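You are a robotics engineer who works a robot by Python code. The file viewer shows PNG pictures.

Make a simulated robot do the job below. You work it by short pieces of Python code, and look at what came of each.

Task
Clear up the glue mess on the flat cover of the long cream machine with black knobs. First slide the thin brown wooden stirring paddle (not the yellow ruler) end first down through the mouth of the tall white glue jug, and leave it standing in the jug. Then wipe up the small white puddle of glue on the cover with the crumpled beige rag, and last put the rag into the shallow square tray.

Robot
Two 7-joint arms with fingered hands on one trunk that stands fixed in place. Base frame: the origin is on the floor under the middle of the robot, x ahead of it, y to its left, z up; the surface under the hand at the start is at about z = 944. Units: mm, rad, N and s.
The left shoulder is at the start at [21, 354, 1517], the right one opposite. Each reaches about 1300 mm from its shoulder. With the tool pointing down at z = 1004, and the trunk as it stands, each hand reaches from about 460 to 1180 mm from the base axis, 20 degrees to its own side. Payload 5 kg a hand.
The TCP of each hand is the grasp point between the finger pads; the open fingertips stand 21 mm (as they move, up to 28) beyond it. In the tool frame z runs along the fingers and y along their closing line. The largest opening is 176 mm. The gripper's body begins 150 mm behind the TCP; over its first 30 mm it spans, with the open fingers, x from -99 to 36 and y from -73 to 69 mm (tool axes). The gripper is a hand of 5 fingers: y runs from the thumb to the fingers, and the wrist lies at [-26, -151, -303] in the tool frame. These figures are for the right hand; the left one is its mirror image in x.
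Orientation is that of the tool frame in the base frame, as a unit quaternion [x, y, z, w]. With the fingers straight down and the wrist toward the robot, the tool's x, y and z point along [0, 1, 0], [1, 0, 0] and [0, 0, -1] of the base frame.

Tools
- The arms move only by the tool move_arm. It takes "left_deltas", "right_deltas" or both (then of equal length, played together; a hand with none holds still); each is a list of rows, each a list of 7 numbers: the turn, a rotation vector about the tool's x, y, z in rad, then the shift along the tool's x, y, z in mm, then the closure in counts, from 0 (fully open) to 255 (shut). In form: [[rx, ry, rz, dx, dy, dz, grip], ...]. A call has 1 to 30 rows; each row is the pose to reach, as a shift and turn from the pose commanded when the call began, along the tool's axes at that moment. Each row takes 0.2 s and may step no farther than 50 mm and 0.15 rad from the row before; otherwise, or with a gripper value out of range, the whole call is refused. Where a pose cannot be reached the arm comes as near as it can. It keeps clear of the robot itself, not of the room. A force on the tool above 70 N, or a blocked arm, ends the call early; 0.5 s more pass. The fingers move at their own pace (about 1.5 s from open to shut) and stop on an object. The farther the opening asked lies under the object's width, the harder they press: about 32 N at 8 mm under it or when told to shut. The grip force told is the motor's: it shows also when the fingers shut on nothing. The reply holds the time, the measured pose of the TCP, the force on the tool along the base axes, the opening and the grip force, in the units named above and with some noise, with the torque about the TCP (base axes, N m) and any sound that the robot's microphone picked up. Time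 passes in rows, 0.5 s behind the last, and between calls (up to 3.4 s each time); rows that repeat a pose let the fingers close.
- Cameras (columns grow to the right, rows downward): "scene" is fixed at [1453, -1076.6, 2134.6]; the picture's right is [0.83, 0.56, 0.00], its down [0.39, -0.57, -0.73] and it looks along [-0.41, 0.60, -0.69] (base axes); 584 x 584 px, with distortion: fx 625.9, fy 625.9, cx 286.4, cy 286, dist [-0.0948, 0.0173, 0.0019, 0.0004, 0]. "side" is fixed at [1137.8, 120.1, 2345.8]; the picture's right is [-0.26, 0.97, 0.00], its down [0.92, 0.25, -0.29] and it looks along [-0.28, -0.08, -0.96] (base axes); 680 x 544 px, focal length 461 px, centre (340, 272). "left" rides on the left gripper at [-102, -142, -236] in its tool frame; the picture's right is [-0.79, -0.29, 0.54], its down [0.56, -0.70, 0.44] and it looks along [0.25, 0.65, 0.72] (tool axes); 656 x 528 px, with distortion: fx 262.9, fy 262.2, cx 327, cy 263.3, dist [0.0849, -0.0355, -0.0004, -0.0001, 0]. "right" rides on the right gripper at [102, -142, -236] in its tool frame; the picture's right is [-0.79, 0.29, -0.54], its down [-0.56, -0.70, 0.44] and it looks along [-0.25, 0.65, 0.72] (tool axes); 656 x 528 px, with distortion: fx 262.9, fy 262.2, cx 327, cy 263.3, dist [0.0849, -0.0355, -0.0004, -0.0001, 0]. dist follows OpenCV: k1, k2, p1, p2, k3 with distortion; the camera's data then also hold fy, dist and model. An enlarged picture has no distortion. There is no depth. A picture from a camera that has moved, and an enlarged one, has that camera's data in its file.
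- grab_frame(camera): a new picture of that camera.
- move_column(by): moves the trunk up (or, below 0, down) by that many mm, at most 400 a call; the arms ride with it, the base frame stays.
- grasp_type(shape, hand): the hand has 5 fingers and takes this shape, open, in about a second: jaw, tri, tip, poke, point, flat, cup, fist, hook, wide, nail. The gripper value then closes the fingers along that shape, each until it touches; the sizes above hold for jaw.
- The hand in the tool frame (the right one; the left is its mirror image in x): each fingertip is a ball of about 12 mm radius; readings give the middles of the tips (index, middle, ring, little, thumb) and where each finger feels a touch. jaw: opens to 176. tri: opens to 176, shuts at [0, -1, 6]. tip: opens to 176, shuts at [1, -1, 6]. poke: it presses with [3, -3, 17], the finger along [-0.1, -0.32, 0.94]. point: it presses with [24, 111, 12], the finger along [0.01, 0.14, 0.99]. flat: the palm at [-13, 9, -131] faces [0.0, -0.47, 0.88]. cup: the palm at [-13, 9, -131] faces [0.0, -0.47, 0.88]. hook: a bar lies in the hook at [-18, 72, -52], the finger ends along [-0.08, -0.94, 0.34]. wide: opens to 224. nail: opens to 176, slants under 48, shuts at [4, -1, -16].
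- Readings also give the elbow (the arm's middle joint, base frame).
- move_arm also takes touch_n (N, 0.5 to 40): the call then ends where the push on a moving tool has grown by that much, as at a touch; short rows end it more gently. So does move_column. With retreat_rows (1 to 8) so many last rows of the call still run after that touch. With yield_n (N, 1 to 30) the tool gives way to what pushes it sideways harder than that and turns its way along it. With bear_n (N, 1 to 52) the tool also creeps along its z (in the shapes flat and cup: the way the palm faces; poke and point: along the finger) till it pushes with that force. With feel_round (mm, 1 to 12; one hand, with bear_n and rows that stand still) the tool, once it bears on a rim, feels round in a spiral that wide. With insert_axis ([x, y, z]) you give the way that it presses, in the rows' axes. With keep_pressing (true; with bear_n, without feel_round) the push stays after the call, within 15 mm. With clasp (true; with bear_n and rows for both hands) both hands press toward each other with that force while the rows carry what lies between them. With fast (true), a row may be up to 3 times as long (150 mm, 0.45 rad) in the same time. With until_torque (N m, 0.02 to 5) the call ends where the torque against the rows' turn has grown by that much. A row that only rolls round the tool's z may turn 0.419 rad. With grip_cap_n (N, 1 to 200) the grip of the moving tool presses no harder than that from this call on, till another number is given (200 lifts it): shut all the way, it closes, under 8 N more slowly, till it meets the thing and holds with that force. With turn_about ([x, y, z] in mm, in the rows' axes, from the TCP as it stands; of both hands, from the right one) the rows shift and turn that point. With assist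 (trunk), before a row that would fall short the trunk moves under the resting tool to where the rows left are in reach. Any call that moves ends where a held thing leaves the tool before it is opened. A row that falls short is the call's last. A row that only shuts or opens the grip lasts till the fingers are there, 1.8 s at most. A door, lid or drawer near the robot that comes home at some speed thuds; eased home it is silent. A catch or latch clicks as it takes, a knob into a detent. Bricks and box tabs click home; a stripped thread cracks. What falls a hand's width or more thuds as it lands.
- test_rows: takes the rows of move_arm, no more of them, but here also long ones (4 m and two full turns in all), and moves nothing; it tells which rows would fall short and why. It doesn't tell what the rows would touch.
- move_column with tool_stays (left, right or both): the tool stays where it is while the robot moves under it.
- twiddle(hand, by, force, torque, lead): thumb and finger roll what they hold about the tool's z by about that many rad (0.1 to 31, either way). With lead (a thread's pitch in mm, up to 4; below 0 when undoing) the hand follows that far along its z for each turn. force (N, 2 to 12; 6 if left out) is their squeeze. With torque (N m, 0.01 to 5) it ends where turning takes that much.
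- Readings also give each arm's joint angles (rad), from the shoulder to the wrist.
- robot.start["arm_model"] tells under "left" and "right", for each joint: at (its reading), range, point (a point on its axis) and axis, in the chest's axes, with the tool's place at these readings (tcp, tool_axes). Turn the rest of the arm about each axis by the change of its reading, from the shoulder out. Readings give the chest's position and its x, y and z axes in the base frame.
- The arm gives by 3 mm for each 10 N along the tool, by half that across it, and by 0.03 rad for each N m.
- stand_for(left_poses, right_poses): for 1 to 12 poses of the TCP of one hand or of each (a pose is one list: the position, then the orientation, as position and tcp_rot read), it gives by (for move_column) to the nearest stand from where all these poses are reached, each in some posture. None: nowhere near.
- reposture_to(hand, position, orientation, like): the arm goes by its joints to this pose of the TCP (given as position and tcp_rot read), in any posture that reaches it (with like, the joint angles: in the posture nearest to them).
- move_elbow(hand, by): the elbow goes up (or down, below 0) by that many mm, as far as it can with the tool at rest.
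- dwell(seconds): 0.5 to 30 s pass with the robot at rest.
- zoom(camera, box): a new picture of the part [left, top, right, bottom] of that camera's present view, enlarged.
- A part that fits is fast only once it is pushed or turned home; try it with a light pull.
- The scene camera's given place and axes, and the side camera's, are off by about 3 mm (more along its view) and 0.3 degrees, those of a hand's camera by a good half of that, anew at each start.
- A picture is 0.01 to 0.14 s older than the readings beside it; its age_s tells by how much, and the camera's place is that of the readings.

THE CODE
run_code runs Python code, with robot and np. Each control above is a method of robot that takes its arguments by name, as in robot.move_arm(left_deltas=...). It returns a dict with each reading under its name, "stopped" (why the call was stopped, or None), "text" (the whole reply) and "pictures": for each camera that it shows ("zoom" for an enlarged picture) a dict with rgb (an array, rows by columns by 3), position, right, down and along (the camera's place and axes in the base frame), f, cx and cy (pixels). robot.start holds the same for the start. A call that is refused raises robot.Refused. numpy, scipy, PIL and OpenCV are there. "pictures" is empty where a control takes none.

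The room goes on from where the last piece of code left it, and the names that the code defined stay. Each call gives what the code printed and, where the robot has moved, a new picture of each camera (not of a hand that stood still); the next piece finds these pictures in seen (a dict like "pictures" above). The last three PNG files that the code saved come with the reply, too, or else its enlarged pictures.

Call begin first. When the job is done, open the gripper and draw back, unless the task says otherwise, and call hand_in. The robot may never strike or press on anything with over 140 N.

Request:
begin()

```text
The code runs in /workdir/runs/start0.
clock: 0.0
left_position: [875.1, 274.1, 1324.1]
left_tcp_rot: [0.707, 0.707, 0.001, 0.0]
left_force: [0.2, 0.3, -0.9]
left_torque: [0.02, 0.03, -0.05]
left_finger_gap: 175.5
left_grip_force: 0.1
left_shape: jaw
left_fingertips: [[-11.1, 100.1, 5.5], [19.1, 100.1, 6.8], [47.6, 101.4, -0.3], [75.1, 97.9, -32.3], [0.1, -101.1, 3.8]]
left_joint angles: [1.253, 0.576, -0.855, 1.691, 0.805, -1.679, 0.773]
left_elbow: [439.8, 600.6, 1404.7]
right_position: [664.3, -296.4, 1363.1]
right_tcp_rot: [0.707, 0.707, 0.0, 0.0]
right_force: [0.2, -0.6, -0.6]
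right_torque: [0.04, 0.0, -0.02]
right_finger_gap: 175.5
right_grip_force: 0.0
right_shape: jaw
right_fingertips: [[11.5, 100.2, 6.0], [-19.6, 99.2, 6.5], [-47.5, 101.4, 0.3], [-74.8, 98.7, -31.2], [-0.5, -101.4, 3.9]]
right_joint angles: [1.286, 0.824, -0.848, 2.217, -2.093, 1.859, -2.058]
right_elbow: [370.4, -701.6, 1438.4]
trunk travel left (down, up): [-675.0, 126.0]
chest position: [22.6, 1.0, 1515.6]
chest axes: [[0.9998, -0.0003, -0.0174], [0.0003, 1.0, 0.0], [0.0174, 0.0, 0.9998]]
at 0 s; pictures: scene, right, left, side
```

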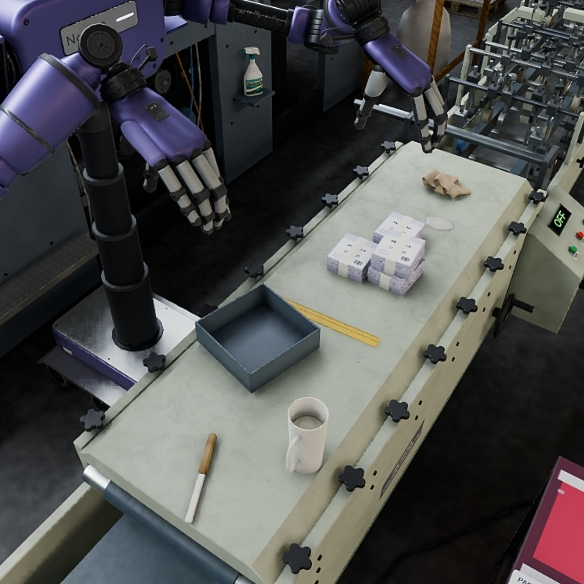

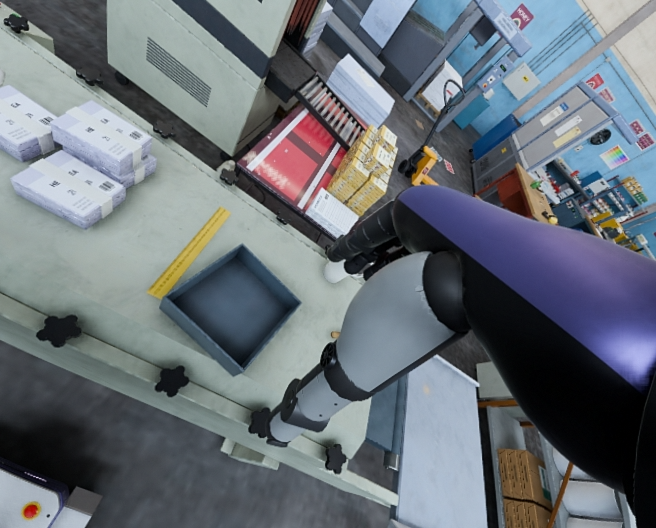

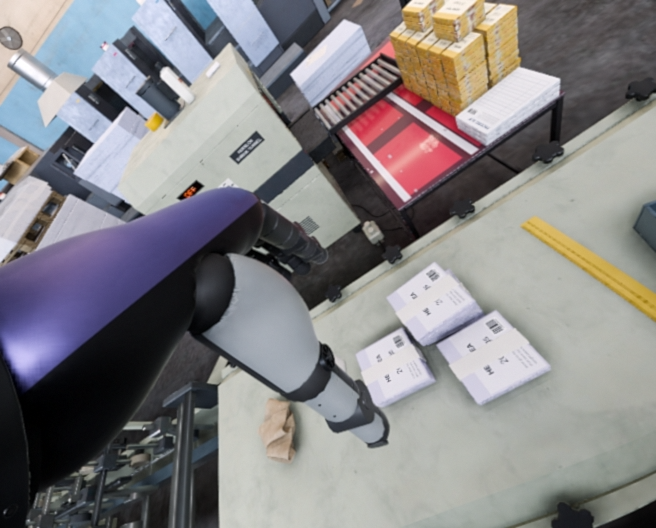

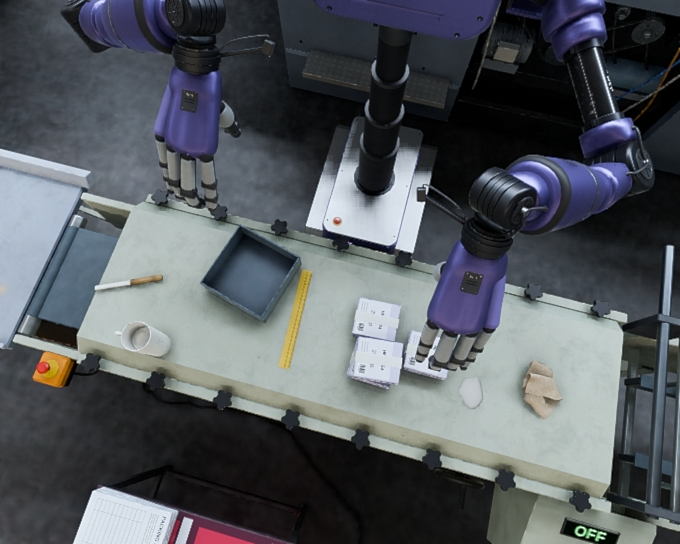

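```python
import json
print(robot.start.keys())
for k,v in robot.start['pictures'].items():
    print(k,{a:(b if a!='rgb' else b.shape) for a,b in v.items()})
print(json.dumps(robot.start['arm_model']))
z1=robot.zoom(camera='scene',box=[160,380,350,570])
z2=robot.zoom(camera='side',box=[70,245,200,375])
z3=robot.zoom(camera='side',box=[440,330,580,450])
print({a:(b if a!='rgb' else b.shape) for a,b in z1['pictures']['zoom'].items()})
```

```text
dict_keys(['stopped', 'text', 'clock', 'left_position', 'left_tcp_rot', 'left_force', 'left_torque', 'left_finger_gap', 'left_grip_force', 'left_shape', 'left_fingertips', 'left_joint angles', 'left_elbow', 'right_position', 'right_tcp_rot', 'right_force', 'right_torque', 'right_finger_gap', 'right_grip_force', 'right_shape', 'right_fingertips', 'right_joint angles', 'right_elbow', 'trunk travel left (down, up)', 'chest position', 'chest axes', 'pictures', 'arm_model'])
scene {'position': array([ 1453. , -1076.6,  2134.6]), 'right': array([0.8259, 0.5638, 0.    ]), 'down': array([ 0.388 , -0.5683, -0.7256]), 'along': array([-0.4091,  0.5993, -0.6881]), 'f': 625.9, 'cx': 286.4, 'cy': 286.0, 'fy': 625.9, 'dist': array([-0.0948,  0.0173,  0.0019,  0.0004,  0.    ]), 'model': 'radial', 'age_s': 0.063, 'rgb': (584, 584, 3)}
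right {'position': array([ 522.2, -194.2, 1598.7]), 'right': array([ 0.2859, -0.7904,  0.5418]), 'down': array([-0.7027, -0.5573, -0.4424]), 'along': array([ 0.6516, -0.2542, -0.7147]), 'f': 262.9, 'cx': 327.0, 'cy': 263.3, 'fy': 262.2, 'dist': array([ 0.0849, -0.0355, -0.0004, -0.0001,  0.    ]), 'model': 'radial', 'age_s': 0.044, 'rgb': (528, 656, 3)}
left {'position': array([ 733.1,  172.1, 1560.1]), 'right': array([-0.288 , -0.7908, -0.5402]), 'down': array([-0.7028,  0.5577, -0.4416]), 'along': array([ 0.6504,  0.2525, -0.7164]), 'f': 262.9, 'cx': 327.0, 'cy': 263.3, 'fy': 262.2, 'dist': array([ 0.0849, -0.0355, -0.0004, -0.0001,  0.    ]), 'model': 'radial', 'age_s': 0.046, 'rgb': (528, 656, 3)}
side {'position': array([1137.8,  120.1, 2345.8]), 'right': array([-0.2591,  0.9659,  0.    ]), 'down': array([ 0.9233,  0.2476, -0.2937]), 'along': array([-0.2837, -0.0761, -0.9559]), 'f': 460.8, 'cx': 340.0, 'cy': 272.0, 'age_s': 0.056, 'rgb': (544, 680, 3)}
{"left": {"at": [1.25332, 0.57596, -0.85556, 1.69175, 0.8046, -1.67988, 0.77231], "range": [[-1.15192, 2.96706], [-0.40143, 2.56563], [-2.56563, 2.56563], [0.03491, 2.51327], [-2.86234, 2.86234], [-2.00713, 2.00713], [-3.00197, 3.00197]], "point": [[-2.1, 268.4, 0.3], [-2.1, 354.1, 0.3], [117.7, 435.7, -37.1], [419.1, 602.7, -106.1], [522.7, 517.4, -34.8], [675.4, 299.9, 131.2], [709.8, 300.0, 88.3]], "axis": [[0.0, -1.0, 0.0], [0.2983, 0.0, 0.9545], [-0.8005, -0.5447, 0.2502], [0.1158, -0.55, -0.8271], [-0.4872, 0.6942, -0.5298], [-0.5435, -0.7159, -0.4383], [-0.6265, -0.0015, 0.7794]], "slides": [false, false, false, false, false, false, false], "tcp": [835.5, 274.2, -166.6], "tool_axes": [[-0.0005, 1.0, 0.0016], [0.9995, 0.0005, 0.0313], [0.0313, 0.0016, -0.9995]]}, "right": {"at": [1.28613, 0.82449, -0.84771, 2.21604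, -2.09213, 1.85947, -2.05757], "range": [[-1.15192, 2.96706], [-0.40143, 2.56563], [-2.56563, 2.56563], [0.03491, 2.51327], [-2.86234, 2.86234], [-2.00713, 2.00713], [-3.00197, 3.00197]], "point": [[-2.1, -268.4, 0.3], [-2.1, -354.2, 0.3], [95.9, -464.1, -26.8], [350.5, -702.0, -72.1], [410.6, -587.2, 7.4], [464.2, -321.4, 164.4], [498.7, -321.5, 121.6]], "axis": [[0.0, -1.0, 0.0], [-0.2667, 0.0, -0.9638], [0.6543, -0.7342, -0.1811], [-0.2683, -0.4493, 0.8522], [0.1713, 0.8482, 0.5011], [-0.6885, 0.4669, -0.555], [0.6268, -0.0019, -0.7792]], "slides": [false, false, false, false, false, false, false], "tcp": [624.5, -295.8, -133.4], "tool_axes": [[0.0005, 1.0, -0.002], [0.9995, -0.0004, 0.0317], [0.0317, -0.002, -0.9995]]}}
{'position': array([ 1453. , -1076.6,  2134.6]), 'right': array([0.8259, 0.5638, 0.    ]), 'down': array([ 0.388 , -0.5683, -0.7256]), 'along': array([-0.4091,  0.5993, -0.6881]), 'f': 1866.8, 'cx': 388.1, 'cy': -280.9, 'age_s': 0.063, 'rgb': (584, 584, 3)}
at 0 s; pictures: 002_zoom.png, 003_zoom.png, 004_zoom.png
```

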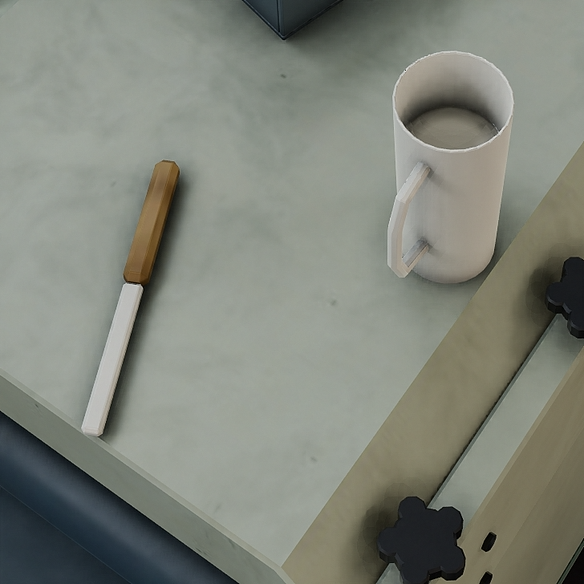

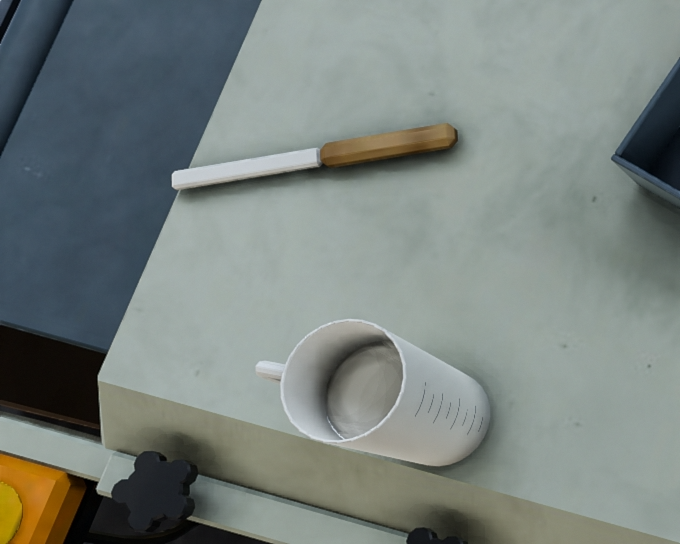

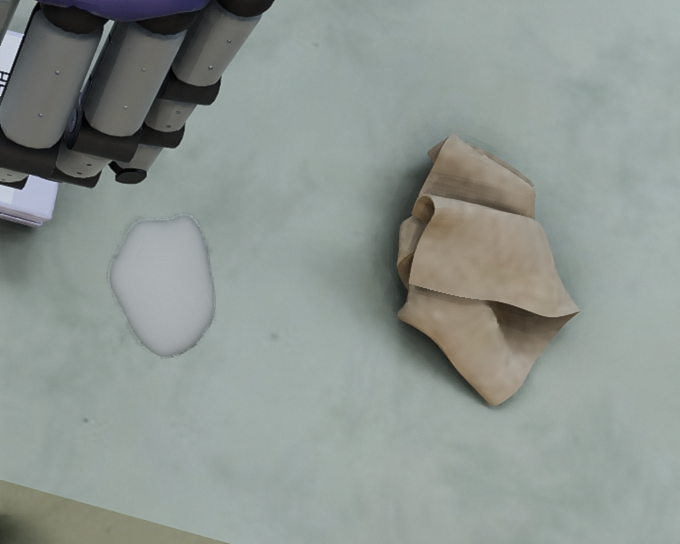

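```python
import cv2
from scipy.spatial.transform import Rotation as Rot
from PIL import Image, ImageDraw
np.set_printoptions(precision=3,suppress=True)
def ray(p,u,v):
    f=p['f']; fy=p.get('fy',f)
    if 'dist' in p and p['dist'] is not None:
        K=np.array([[f,0,p['cx']],[0,fy,p['cy']],[0,0,1.]])
        x,y=cv2.undistortPointsIter(np.array([[[u,v]]],float),K,np.array(p['dist'],float),None,None,(3,100,1e-9))[0,0]
    else:
        x=(u-p['cx'])/f; y=(v-p['cy'])/fy
    d=x*np.array(p['right'])+y*np.array(p['down'])+np.array(p['along'])
    return np.array(p['position'],float),d/np.linalg.norm(d)
def onz(p,u,v,z):
    o,d=ray(p,u,v); return o+d*(z-o[2])/d[2]
def tri(*obs):
    A=np.zeros((3,3));b=np.zeros(3);R=[]
    for p,u,v in obs:
        o,d=ray(p,u,v);M=np.eye(3)-np.outer(d,d);A+=M;b+=M@o;R.append((o,M))
    X=np.linalg.solve(A,b)
    return X,[round(float(np.linalg.norm(M@(X-o))),1) for o,M in R]
def proj(p,X):
    X=np.atleast_2d(np.array(X,float))-np.array(p['position'])
    z=X@np.array(p['along']);x=X@np.array(p['right'])/z;y=X@np.array(p['down'])/z
    if 'dist' in p and p['dist'] is not None:
        k1,k2,p1,p2,k3=p['dist'];r2=x*x+y*y;g=1+k1*r2+k2*r2**2+k3*r2**3
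        x,y=x*g+2*p1*x*y+p2*(r2+2*x*x),y*g+p1*(r2+2*y*y)+2*p2*x*y
    return np.stack([p['f']*x+p['cx'],p.get('fy',p['f'])*y+p['cy']],1)
A1=z1['pictures']['zoom'];A2=z2['pictures']['zoom'];A3=z3['pictures']['zoom']
print('handle end',tri((A1,168,163),(A2,456,135)))
print('junction',tri((A1,133,283),(A2,321,156)))
print('blade end',tri((A1,92,431),(A2,174,180)))
print('jug rim c',tri((A1,453,101),(A2,342,381)))
print('tray corner',tri((A1,284,39),(A2,613,157)))
print('spot',tri((A1,283,76),(A2,594,198)))
z4=robot.zoom(camera='scene',box=[370,140,500,270])
z5=robot.zoom(camera='scene',box=[185,270,335,420])
z6=robot.zoom(camera='side',box=[185,210,335,330])
```

```text
handle end (array([ 883.74 , -528.387,  948.703]), [1.4, 1.4])
junction (array([ 926.178, -619.079,  951.117]), [1.1, 1.1])
blade end (array([ 972.845, -717.221,  952.132]), [0.4, 0.4])
jug rim c (array([1086.574, -462.302, 1112.619]), [1.3, 1.3])
tray corner (array([ 882.276, -398.674,  962.092]), [9.3, 9.3])
spot (array([ 902.444, -413.502,  940.016]), [0.5, 0.5])
at 0 s; pictures: 005_zoom.png, 006_zoom.png, 007_zoom.png
```

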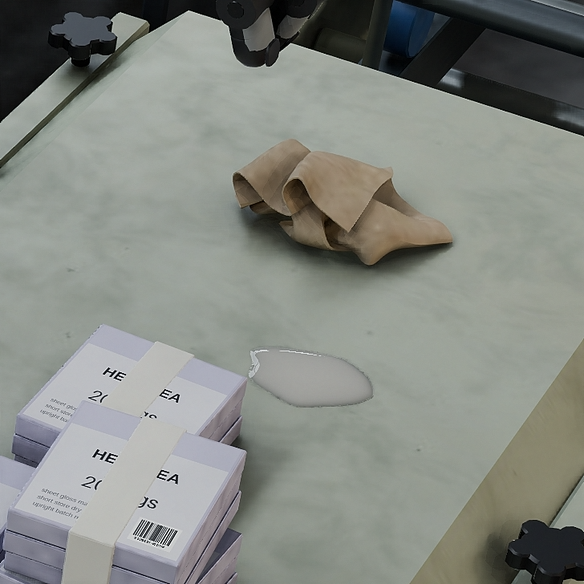

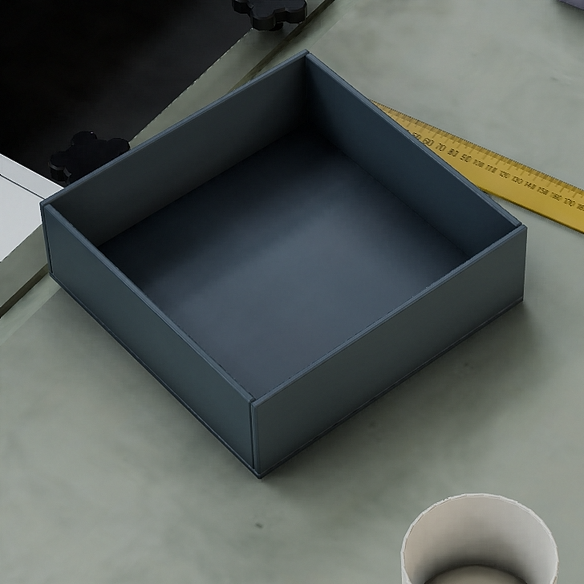

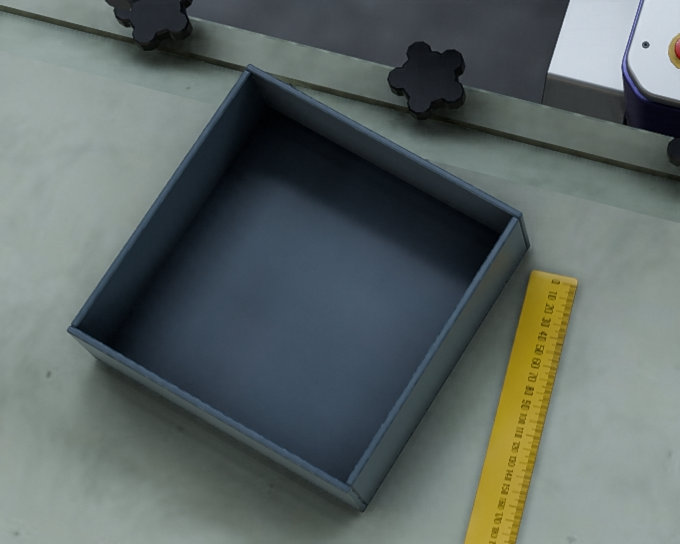

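```python
A4=z4['pictures']['zoom'];A5=z5['pictures']['zoom'];A6=z6['pictures']['zoom']
for a,b in [((42,203),(249,66)),((307,51),(521,213)),((526,227),(352,487)),((253,403),(69,330))]:
    print('tray',tri((A5,*a),(A6,*b)))
print('spot',tri((A4,369,333),(A3,274,337)),tri((A4,418,450),(A3,86,420)))
print('rag tip',tri((A4,452,240),(A3,495,405)))
print('rag p',tri((A4,370,264),(A3,399,316)))
print('rag p',tri((A4,391,169),(A3,578,312)))
print('rag p',tri((A4,349,231),(A3,410,285)))
print('rag p',tri((A4,295,180),(A3,425,197)))
print('rag p',tri((A4,237,174),(A3,450,135)))
for uv in [(135,220),(190,215),(208,260),(214,310),(195,345),(165,356),(135,330),(110,275)]:
    print('puddle',onz(A3,*uv,943))
for uv in [(252,352),(300,350),(350,365),(373,390),(350,404),(300,406),(255,380)]:
    print('puddle s',onz(A4,*uv,943))
print('box corner',onz(A4,247,377,975),onz(A3,52,222,943))
z7=robot.zoom(camera='scene',box=[155,425,255,525])
z8=robot.zoom(camera='side',box=[85,250,175,320])
z9=robot.zoom(camera='scene',box=[255,385,355,485])
```

```text
tray (array([ 671.536, -329.914, 1008.314]), [0.3, 0.3])
tray (array([ 725.65 , -117.959, 1005.608]), [0.3, 0.3])
tray (array([ 934.819, -171.016, 1004.796]), [0.2, 0.2])
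tray (array([ 881.578, -384.499, 1010.449]), [1.8, 1.8])
spot (array([990.936, 556.507, 928.631]), [2.6, 2.6]) (array([1073.639,  447.411,  930.513]), [2.4, 2.4])
rag tip (array([995.957, 701.134, 929.164]), [2.5, 2.5])
rag p (array([957.745, 632.184, 932.219]), [1.9, 1.9])
rag p (array([926.925, 738.057, 947.018]), [2.2, 2.2])
rag p (array([939.171, 626.805, 957.59 ]), [2.7, 2.7])
rag p (array([890.617, 616.884, 990.71 ]), [0.6, 0.6])
rag p (array([840.758, 635.389, 966.638]), [1.2, 1.2])
puddle [945.371 452.629 943.   ]
puddle [932.856 486.912 943.   ]
puddle [958.176 503.267 943.   ]
puddle [988.296 512.444 943.   ]
puddle [1013.014  504.344  943.   ]
puddle [1024.743  486.871  943.   ]
puddle [1013.857  465.279  943.   ]
puddle [984.087 443.282 943.   ]
puddle s [933.916 468.189 943.   ]
puddle s [961.288 489.723 943.   ]
puddle s [997.991 493.534 943.   ]
puddle s [1023.055  475.844  943.   ]
puddle s [1016.132  451.953  943.   ]
puddle s [988.189 430.158 943.   ]
puddle s [949.598 439.528 943.   ]
box corner [957.133 398.789 975.   ] [960.736 400.295 943.   ]
at 0 s; pictures: 008_zoom.png, 009_zoom.png, 010_zoom.png
```

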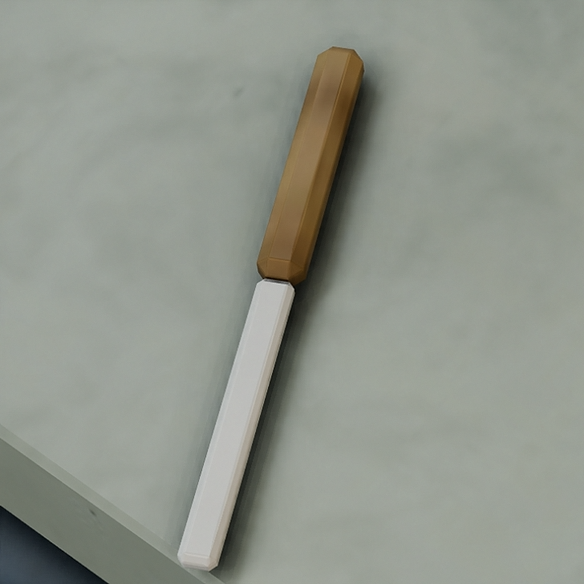

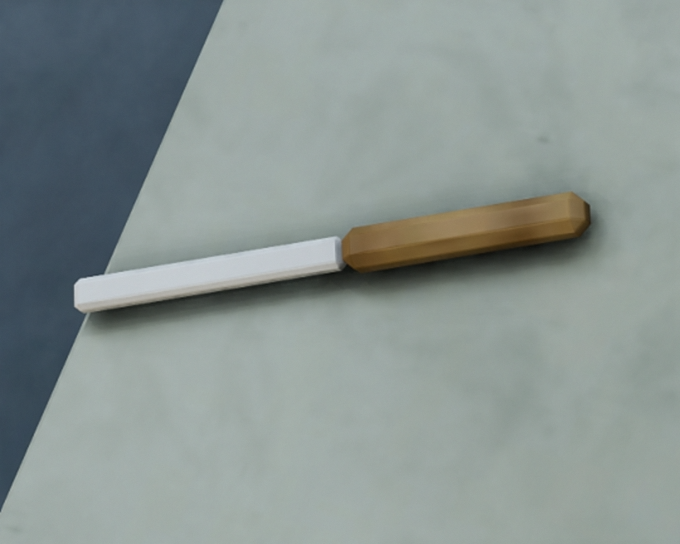

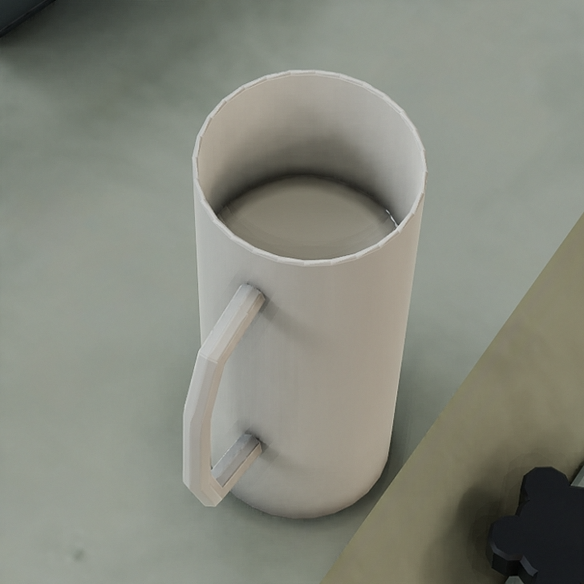

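```python
S=dict(robot.start)
G={'left':0,'right':0}
def upd(r):
    for k,v in r.items():
        if k!='pictures': S[k]=v
    return r
def pose(h):
    return np.array(S[h+'_position'],float),Rot.from_quat(S[h+'_tcp_rot'])
def show(h,r=None):
    r=r or S
    print('stopped',r.get('stopped'),'t',r.get('clock'))
    for k in r:
        if k.startswith(h+'_'): print('  ',k,r[k])
def mkrows(h,wps,step=35,rstep=0.11,start=None):
    p0,R0=start or pose(h)
    rows=[];pc,Rc=p0,R0;g=G[h]
    for w in wps:
        p=np.array(w[0],float) if w[0] is not None else pc
        R=w[1] if len(w)>1 and w[1] is not None else Rc
        g2=w[2] if len(w)>2 and w[2] is not None else g
        rv=(Rc.inv()*R).as_rotvec()
        n=max(1,int(np.ceil(max(np.linalg.norm(p-pc)/step,np.linalg.norm(rv)/rstep))))
        for i in range(1,n+1):
            t=i/n
            pi=pc+(p-pc)*t;Ri=Rc*Rot.from_rotvec(rv*t)
            rows.append([*map(float,(R0.inv()*Ri).as_rotvec()),*map(float,R0.inv().apply(pi-p0)),float(g2)])
        pc,Rc,g=p,R,g2
    return rows
def go(h,wps,step=35,rstep=0.11,hold=0,**kw):
    rows=mkrows(h,wps,step,rstep)
    rows+= [rows[-1]]*hold
    assert len(rows)<=30,len(rows)
    r=upd(robot.move_arm(**{h+'_deltas':rows},**kw));G[h]=rows[-1][6]
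    print(h,'->',r[h+'_position'],'F',r[h+'_force'],'gap',r[h+'_finger_gap'],'gf',r[h+'_grip_force'],'stop',r['stopped'])
    return r
def test(h,wps,step=1e4,rstep=3):
    r=robot.test_rows(**{h+'_deltas':mkrows(h,wps,step,rstep)});print(r['text']);return r
def grip(h,g,n=1,**kw):
    r=upd(robot.move_arm(**{h+'_deltas':[[0,0,0,0,0,0,g]]*n},**kw));G[h]=g
    return r
def frame(y,z):
    z=np.array(z,float);z/=np.linalg.norm(z);y=np.array(y,float);y-=z*(y@z);y/=np.linalg.norm(y)
    return Rot.from_matrix(np.stack([np.cross(y,z),y,z],1))
for sh in ['tip','nail']:
    r=upd(robot.grasp_type(shape=sh,hand='right'));G['right']=0
    print(sh,r['right_finger_gap'],r['right_fingertips'])
    for g in [150,190,210,228]:
        r=grip('right',g);print(g,r['right_finger_gap'],r['right_fingertips'])
print(r['text'])
```

```text
tip 168.4 [[-0.4, 99.8, 4.7], [-16.0, -6.7, -75.0], [-44.3, -12.6, -94.0], [-63.8, -16.3, -99.3], [-0.5, -101.4, 3.9]]
150 70.8 [[0.0, 49.2, 7.0], [-16.0, -7.1, -82.2], [-43.4, -12.2, -97.0], [-63.7, -14.5, -108.1], [-0.1, -50.4, 5.5]]
190 41.1 [[-0.4, 34.3, 7.9], [-14.8, -6.7, -82.0], [-44.0, -12.1, -96.5], [-63.7, -14.5, -108.1], [-0.3, -35.3, 4.5]]
210 30.6 [[-0.4, 28.0, 6.4], [-14.8, -6.7, -82.0], [-43.8, -12.2, -95.7], [-62.8, -13.4, -107.4], [-0.6, -29.4, 4.8]]
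228 18.7 [[3.4, 10.9, 2.6], [-15.2, -5.9, -90.7], [-42.9, -12.2, -103.1], [-63.5, -13.7, -114.1], [0.0, -11.4, 1.5]]
nail 164.7 [[0.6, 98.5, 6.3], [-15.9, -6.0, -82.5], [-42.6, -11.9, -97.1], [-64.2, -13.4, -108.7], [0.1, -100.2, 4.3]]
150 71.8 [[1.1, 48.6, 6.9], [-14.1, -7.2, -82.1], [-43.6, -11.8, -96.9], [-62.7, -14.0, -107.4], [0.5, -49.0, 5.7]]
190 41.4 [[3.2, 33.8, -14.6], [-15.2, -6.4, -82.8], [-43.9, -13.2, -96.6], [-64.3, -14.2, -108.0], [3.3, -36.6, -16.0]]
210 31.0 [[2.8, 28.5, -14.4], [-15.2, -6.4, -82.8], [-43.0, -11.6, -95.7], [-64.3, -14.2, -108.0], [2.8, -28.9, -15.7]]
228 19.5 [[4.8, 22.1, -14.9], [-15.5, -7.5, -83.1], [-43.0, -11.5, -96.9], [-64.3, -14.2, -108.0], [2.8, -23.3, -17.1]]
clock: 13.9
left_position: [874.5, 274.3, 1322.1]
left_tcp_rot: [0.707, 0.707, 0.001, -0.001]
left_force: [0.3, -0.2, 0.1]
left_mean force: [0.19, 0.02, -0.06]
left_torque: [0.0, -0.01, 0.02]
left_finger_gap: 175.5
left_grip_force: 0.1
left_shape: jaw
left_fingertips: [[-11.1, 100.1, 5.5], [19.1, 100.1, 6.8], [47.6, 101.4, -0.3], [75.1, 97.9, -32.3], [0.1, -101.1, 3.8]]
left_joint angles: [1.253, 0.576, -0.855, 1.691, 0.805, -1.681, 0.771]
left_elbow: [438.4, 601.8, 1399.1]
right_position: [662.8, -296.4, 1362.8]
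right_tcp_rot: [0.708, 0.707, -0.001, 0.0]
right_force: [0.2, 0.6, -0.2]
right_mean force: [-0.1, 0.08, 0.05]
right_torque: [-0.05, 0.02, -0.02]
right_finger_gap: 19.5
right_grip_force: 0.0
right_shape: nail
right_fingertips: [[4.8, 22.1, -14.9], [-15.5, -7.5, -83.1], [-43.0, -11.5, -96.9], [-64.3, -14.2, -108.0], [2.8, -23.3, -17.1]]
right_joint angles: [1.286, 0.826, -0.846, 2.22, -2.089, 1.862, -2.056]
right_elbow: [369.9, -703.4, 1438.2]
right joints allow a turn about the tool's z of: [5.411, -0.698]
trunk travel left (down, up): [-675.0, 126.0]
chest position: [22.3, 0.9, 1515.6]
chest axes: [[0.9999, -0.0001, -0.0172], [0.0001, 1.0, 0.0], [0.0172, 0.0, 0.9999]]
at 14 s; pictures: scene, right, side
```

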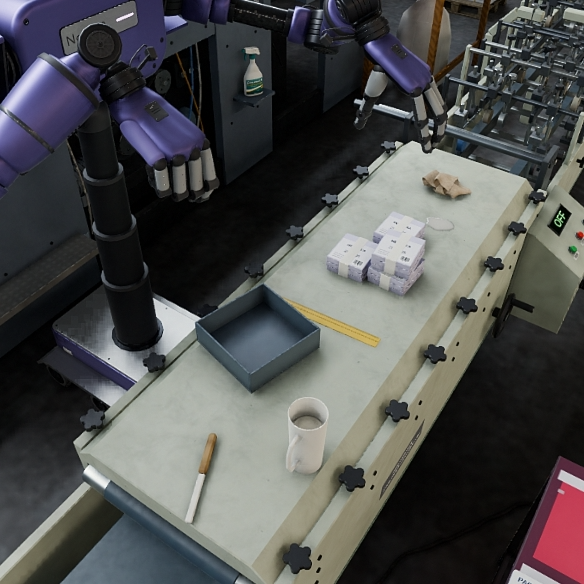

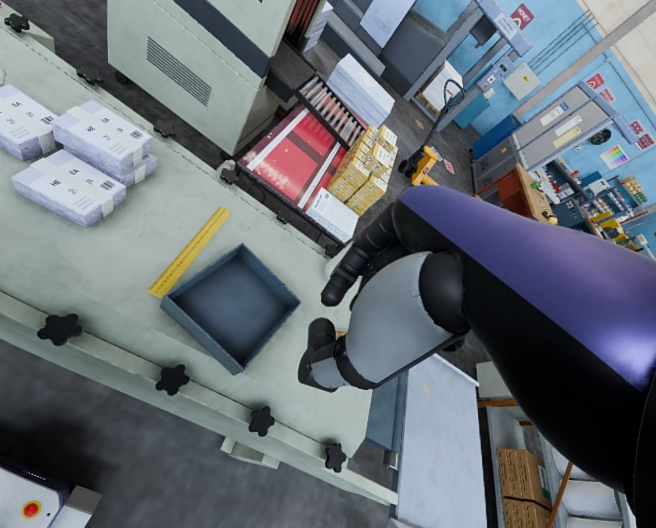

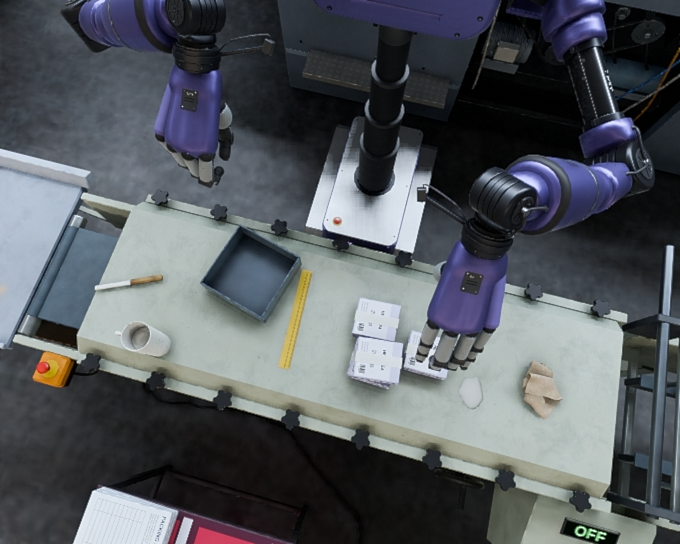

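```python
r=upd(robot.grasp_type(shape='tip',hand='right'));G['right']=0
up=np.array([0,0,1.])
bd=np.array([0.426,-0.905,0]);bd/=np.linalg.norm(bd)
def pickR(a,bd=bd):
    a=np.radians(a); return frame(np.cross(up,bd),bd*np.sin(a)-up*np.cos(a))
def insR(a,yaw):
    a=np.radians(a);yaw=np.radians(yaw);h=np.array([np.cos(yaw),np.sin(yaw),0])
    return frame(np.cross(h,up),h*np.cos(a)-up*np.sin(a))
for a in [30,45]:
    print('==== a',a)
    test('right',[([892,-545,1100],pickR(a)),([892,-545,960],pickR(a))])
    for yaw in [20,45,70]:
        print('yaw',yaw)
        test('right',[([892,-545,1100],pickR(a)),([892,-545,1340],pickR(a)),([1000,-500,1340],insR(a,yaw)),([1087,-462,1340],insR(a,yaw)),([1087,-462,1135],insR(a,yaw))])
```

```text
==== a 30
every row is in reach
right fingertips at the last pose, as now bent (base frame): [[979.0, -509.0, 956.0], [875.0, -523.0, 1041.0], [878.0, -540.0, 1067.0], [881.0, -552.0, 1087.0], [805.0, -589.0, 958.0]]
yaw 20
every row is in reach
right fingertips at the last pose, as now bent (base frame): [[1126.0, -547.0, 1134.0], [1011.0, -483.0, 1165.0], [985.0, -487.0, 1148.0], [966.0, -492.0, 1136.0], [1057.0, -368.0, 1135.0]]
yaw 45
every row is in reach
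right fingertips at the last pose, as now bent (base frame): [[1158.0, -523.0, 1134.0], [1027.0, -513.0, 1165.0], [1005.0, -528.0, 1148.0], [990.0, -540.0, 1136.0], [1020.0, -389.0, 1135.0]]
yaw 70
every row is in reach
right fingertips at the last pose, as now bent (base frame): [[1178.0, -488.0, 1134.0], [1054.0, -535.0, 1165.0], [1041.0, -557.0, 1148.0], [1032.0, -575.0, 1137.0], [996.0, -425.0, 1135.0]]
==== a 45
every row is in reach
right fingertips at the last pose, as now bent (base frame): [[981.0, -510.0, 957.0], [867.0, -505.0, 1032.0], [866.0, -516.0, 1061.0], [867.0, -522.0, 1082.0], [804.0, -590.0, 959.0]]
yaw 20
every row is in reach
right fingertips at the last pose, as now bent (base frame): [[1125.0, -548.0, 1132.0], [1020.0, -479.0, 1184.0], [991.0, -484.0, 1175.0], [970.0, -490.0, 1169.0], [1056.0, -367.0, 1134.0]]
yaw 45
every row is in reach
right fingertips at the last pose, as now bent (base frame): [[1158.0, -525.0, 1132.0], [1033.0, -506.0, 1184.0], [1009.0, -523.0, 1175.0], [993.0, -537.0, 1169.0], [1019.0, -389.0, 1134.0]]
yaw 70
every row is in reach
right fingertips at the last pose, as now bent (base frame): [[1178.0, -489.0, 1132.0], [1057.0, -525.0, 1184.0], [1043.0, -551.0, 1175.0], [1034.0, -571.0, 1169.0], [995.0, -425.0, 1134.0]]
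at 15 s; pictures: scene, right, side
```

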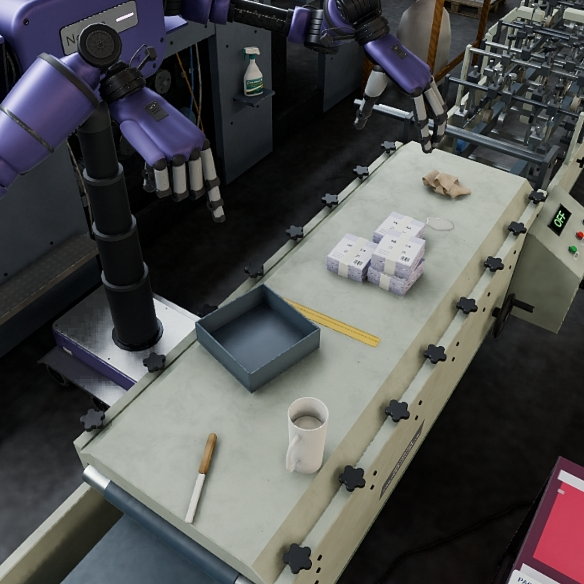

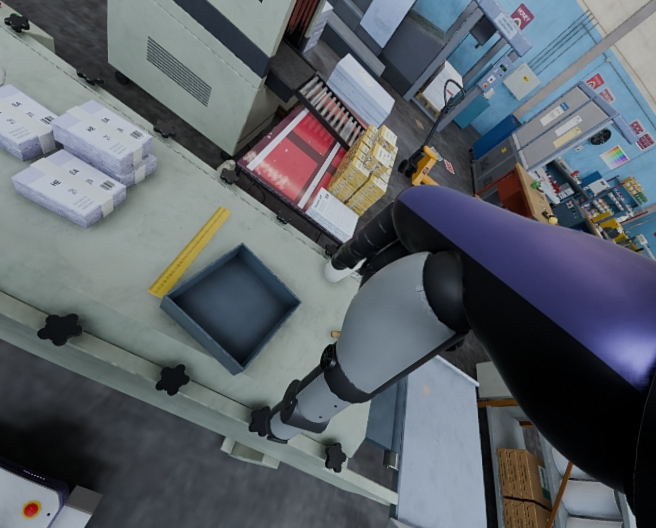

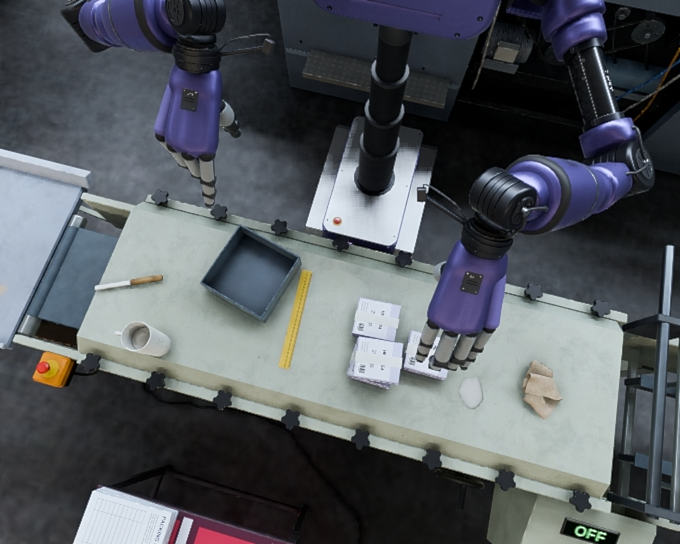

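```python
RP=pickR(35)
r=go('right',[([820,-500,1250],RP,170),([892,-545,1090],RP,170)])
show('right',r)
B1=robot.grab_frame(camera='right')['pictures']['right']
print(proj(B1,[[884,-528,952],[926,-619,952],[973,-717,952]]))
```

```text
right -> [891.7, -545.2, 1090.6] F [-0.2, 0.4, 0.3] gap 58.3 gf 0.1 stop None
stopped None t 20.3
   right_position [891.7, -545.2, 1090.6]
   right_tcp_rot [0.512, 0.806, -0.162, 0.251]
   right_force [-0.2, 0.4, 0.3]
   right_torque [0.04, -0.04, -0.01]
   right_finger_gap 58.3
   right_grip_force 0.1
   right_shape tip
   right_fingertips [[-0.2, 41.0, 7.2], [-14.5, -7.5, -81.9], [-43.0, -12.7, -97.3], [-63.5, -13.6, -108.1], [0.1, -42.3, 4.9]]
   right_joint angles [1.161, 0.981, -1.325, 1.728, -2.592, 1.056, -2.822]
   right_elbow [308.0, -750.7, 1403.6]
[[219.847 306.236]
 [259.199 347.354]
 [290.241 379.179]]
at 20 s; pictures: scene, right, side
```

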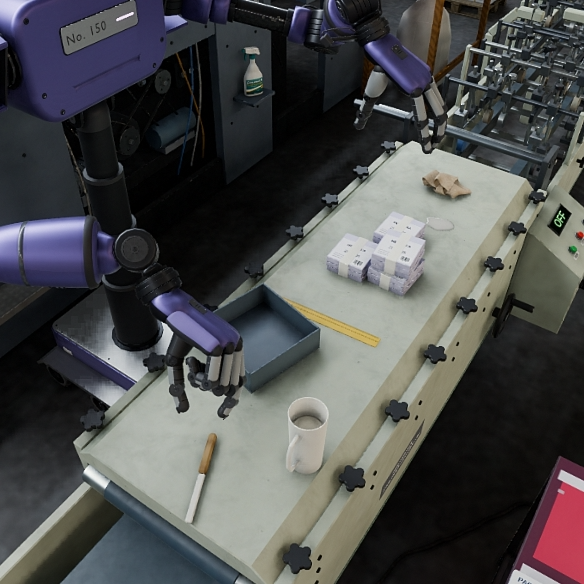

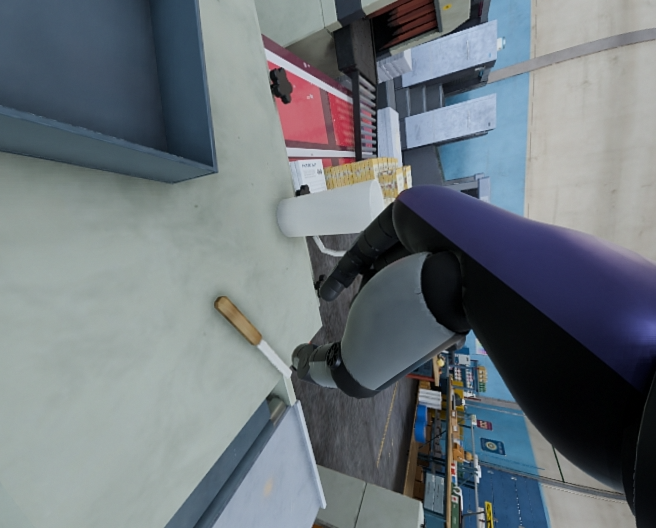

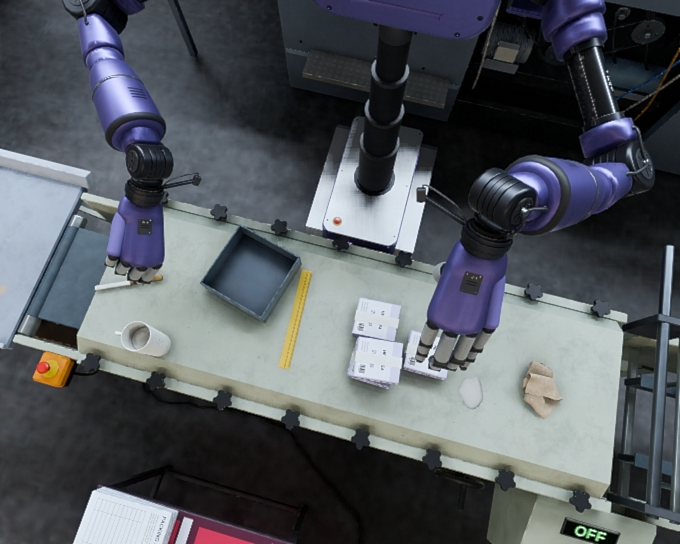

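```python
B2=robot.zoom(camera='right',box=[200,280,310,390])['pictures']['zoom']
B3=robot.zoom(camera='right',box=[265,155,405,275])['pictures']['zoom']
B4=robot.zoom(camera='scene',box=[150,340,270,460])['pictures']['zoom']
A7=z7['pictures']['zoom'];A8=z8['pictures']['zoom'];A9=z9['pictures']['zoom']
p,R=pose('right')
tips=p+R.apply(S['right_fingertips'])
print(tips, proj(B4,tips[[0,4]]))
print(proj(B2,[[884,-528,952],[926,-619,952],[973,-717,952]]))
```

```text
[[ 930.622 -531.699 1084.629]
 [ 870.456 -516.761 1166.191]
 [ 872.059 -532.176 1195.109]
 [ 875.851 -542.204 1215.671]
 [ 854.521 -565.589 1086.691]] [[366.595 334.169]
 [175.307 302.014]]
[[158.217 126.166]
 [346.378 324.591]
 [496.04  476.282]]
at 20 s; pictures: 035_zoom.png, 036_zoom.png, 037_zoom.png
```

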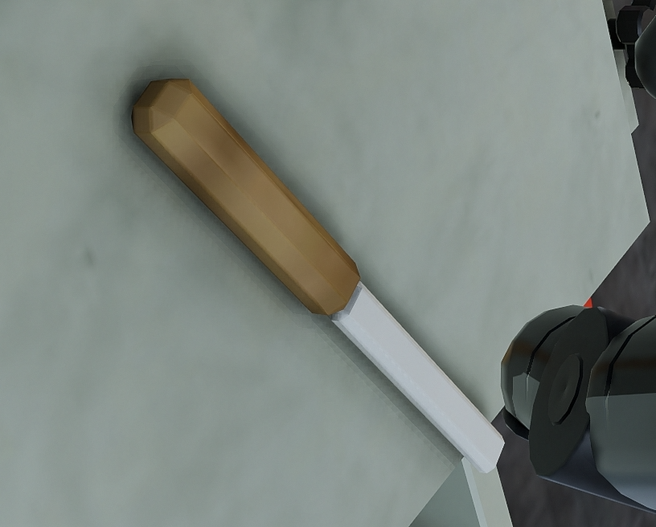

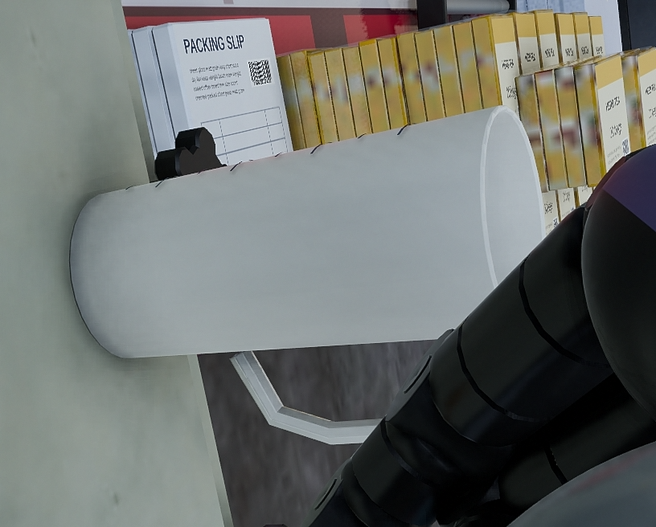

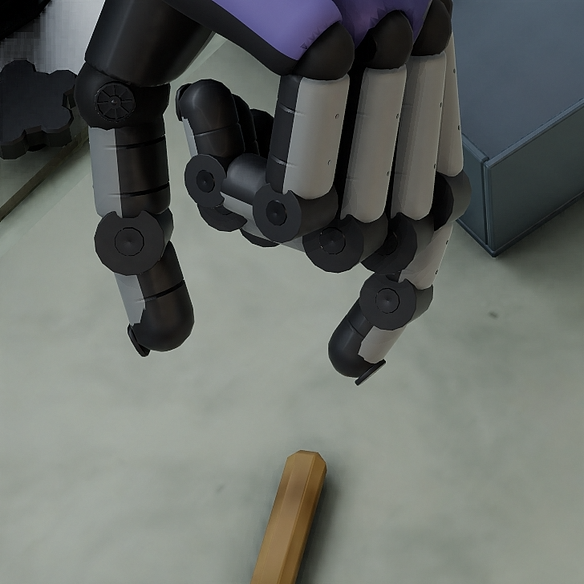

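```python
print('end',tri((B2,142,104),(A7,343,55),(A8,588,213)), onz(B2,142,104,953))
print('junc',tri((B2,343,303),(A7,277,279),(A8,344,252)), onz(B2,343,303,953))
print('tip',tri((B2,496,458),(A7,198,562),(A8,76,296)), onz(B2,496,458,953))
print('spot',tri((B2,88,257),(A7,238,93),(A8,543,139)), onz(B2,88,257,944),onz(A7,238,93,944),onz(A8,543,139,944))
print('spot2',tri((B2,597,115),(B3,116,498),(A1,310,459)), onz(B2,597,115,944),onz(B3,116,498,944),onz(A1,310,459,944))
# jug axis from hand camera: silhouette
for uv in [(100,195),(120,357),(495,107),(440,340)]:
    o,d=ray(B3,*uv);print(o,d,np.degrees(np.arctan2(d[1],d[0])))
print('rim near',onz(B3,482,200,1115), 'base near',onz(B3,71,270,944))
print(proj(B3,[[1086.6,-462.3,1112.6],[1086.6,-462.3,944]]))
```

```text
end (array([ 884.28 , -526.308,  947.136]), [4.1, 2.7, 1.9]) [ 880.702 -519.853  953.   ]
junc (array([ 927.238, -616.712,  950.913]), [3.8, 2.8, 1.5]) [ 926.266 -611.266  953.   ]
tip (array([ 974.586, -715.777,  951.852]), [4.2, 2.6, 1.8]) [ 974.391 -709.938  953.   ]
spot (array([ 858.55 , -558.985,  940.802]), [5.6, 3.4, 2.5]) [ 858.323 -551.959  944.   ] [ 858.387 -563.274  944.   ] [ 858.368 -560.117  944.   ]
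spot2 (array([1097.968, -610.573,  920.59 ]), [36.1, 56.3, 29.3]) [1102.826 -637.869  944.   ] [1048.61 -538.23  944.  ] [1099.281 -648.935  944.   ]
[ 671.4 -406.9 1225.9] [ 0.827 -0.024 -0.561] -1.644736348052639
[ 671.4 -406.9 1225.9] [ 0.809 -0.156 -0.566] -10.91802621658825
[ 671.4 -406.9 1225.9] [ 0.965 -0.015 -0.263] -0.9021219752494759
[ 671.4 -406.9 1225.9] [ 0.926 -0.193 -0.325] -11.754012439930108
rim near [1048.302 -440.691 1115.   ] base near [1055.175 -444.203  944.   ]
[[512.952 247.434]
 [123.606 298.713]]
at 20 s; pictures: none, as the robot has not moved
```

```python
E=np.array([880.7,-519.9,953]);T=np.array([974.4,-709.9,953])
bd=(T-E)/np.linalg.norm(T-E);print(bd,np.linalg.norm(T-E))
RP=pickR(35,bd)
PIN=np.array([0,-0.5,6.])
Pg=E+20*bd
r=go('right',[(Pg+[0,0,47]-RP.apply(PIN),RP,195)],step=20,hold=2)
C2=robot.zoom(camera='right',box=[235,260,375,400])['pictures']['zoom']
print(proj(C2,[E,T,Pg]))
p,R=pose('right');tips=p+R.apply(S['right_fingertips']);print(tips[[0,4]],proj(C2,tips[[0,4]]))
C3=robot.zoom(camera='scene',box=[150,385,260,495])['pictures']['zoom']
print(proj(C3,tips[[0,4]]))
```

```text
[ 0.442 -0.897  0.   ] 211.84827117538626
right -> [890.9, -534.1, 1007.0] F [-0.1, -0.3, -0.3] gap 44.8 gf 0.2 stop None
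[[207.257 189.24 ]
 [433.73  490.154]
 [236.78  228.468]]
[[ 922.756 -522.616 1001.531]
 [ 861.11  -551.173 1002.934]] [[412.961 140.325]
 [343.271 335.884]]
[[412.396 222.58 ]
 [251.155 197.477]]
at 22 s; pictures: scene, right, side, 039_zoom.png, 040_zoom.png
```

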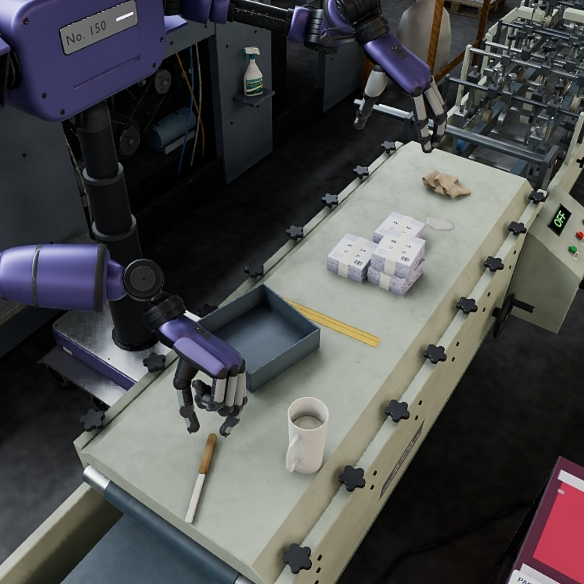

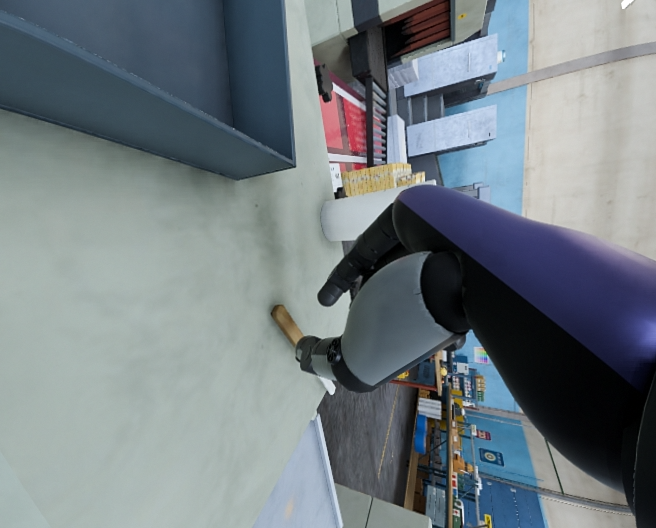

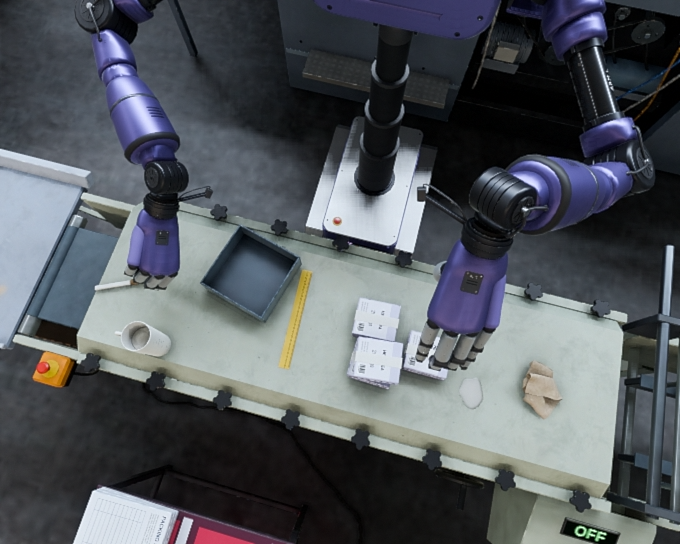

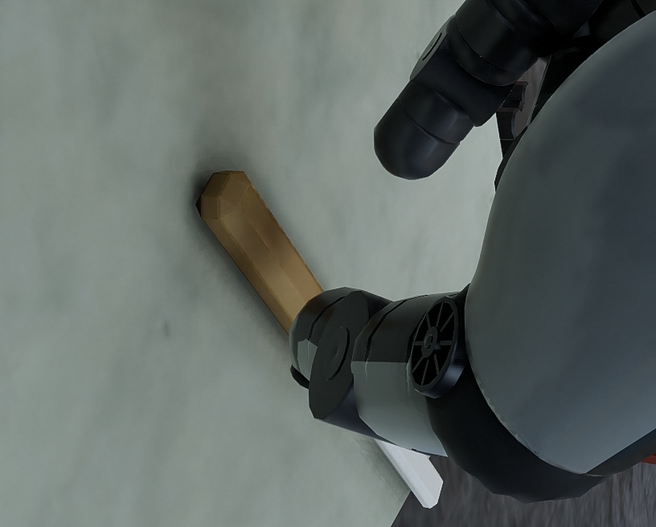

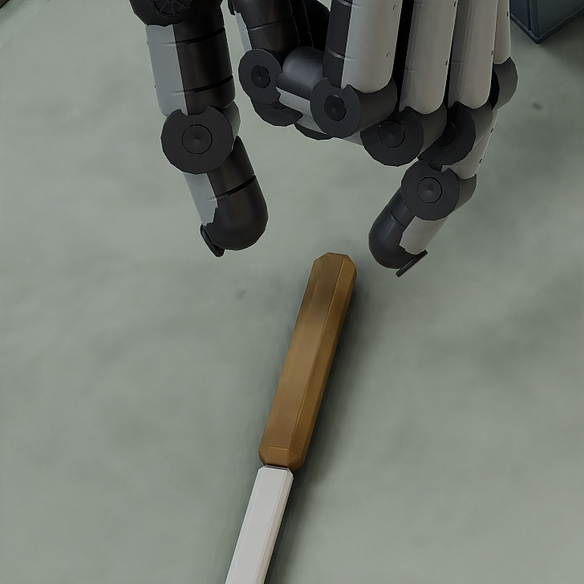

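```python
print(tri((B2,142,104),(C2,208,197)),tri((B2,88,257),(C2,166,328)),tri((B2,496,458),(C2,434,494)))
print(onz(C2,208,197,953),onz(C2,434,494,953),onz(C2,166,328,944))
# scene-based relative estimate
off=np.array([-14.5,21.5])
print('scene corrected',onz(C3,*(np.array([333,262])-off),953),onz(C3,*(np.array([277,466])-off),953))
Pg=E+20*bd+np.array([-1,-0.7,0])
r=go('right',[(Pg+[0,0,16]-RP.apply(PIN),RP,195)],step=12)
r=go('right',[(Pg+[0,0,-4]-RP.apply(PIN),RP,195)],step=2,touch_n=2)
show('right',r)
C4=robot.zoom(camera='right',box=[255,250,395,390])['pictures']['zoom']
C5=robot.zoom(camera='scene',box=[160,400,260,500])['pictures']['zoom']
```

```text
(array([ 878.735, -520.106,  954.755]), [1.2, 1.2]) (array([ 854.895, -549.972,  948.668]), [0.5, 0.5]) (array([ 972.712, -709.313,  954.037]), [0.7, 0.7])
[ 880.132 -522.21   953.   ] [ 973.909 -711.565  953.   ] [ 859.221 -554.023  944.   ]
scene corrected [ 882.809 -521.401  953.   ] [ 924.887 -608.943  953.   ]
right -> [887.2, -536.0, 972.9] F [-0.1, -0.3, -0.9] gap 44.8 gf 0.1 stop None
right -> [886.2, -536.0, 968.0] F [0.1, 0.9, 0.1] gap 36.1 gf 14.2 stop stopped in row 6 (right hand): the force on the tool changed by as much as was asked; the commanded pose now lies on the row's line, as far along as the tool got
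stopped stopped in row 6 (right hand): the force on the tool changed by as much as was asked; the commanded pose now lies on the row's line, as far along as the tool got t 24.9
   right_position [886.2, -536.0, 968.0]
   right_tcp_rot [0.505, 0.809, -0.159, 0.256]
   right_force [0.1, 0.9, 0.1]
   right_torque [0.02, 0.05, -0.02]
   right_finger_gap 36.1
   right_grip_force 14.2
   right_shape tip
   right_fingertips [[1.3, 19.3, 3.3], [-15.6, -6.9, -90.1], [-42.8, -12.3, -103.1], [-62.9, -12.5, -113.4], [1.2, -21.0, 2.2]]
   right_touch [[1.5, 8.8, 4.7], None, None, None, [2.8, -9.0, 4.2]]
   right_joint angles [1.021, 0.923, -1.367, 1.63, -2.77, 0.925, -2.71]
   right_elbow [306.4, -728.7, 1354.8]
at 25 s; pictures: scene, right, side, 044_zoom.png, 045_zoom.png
```

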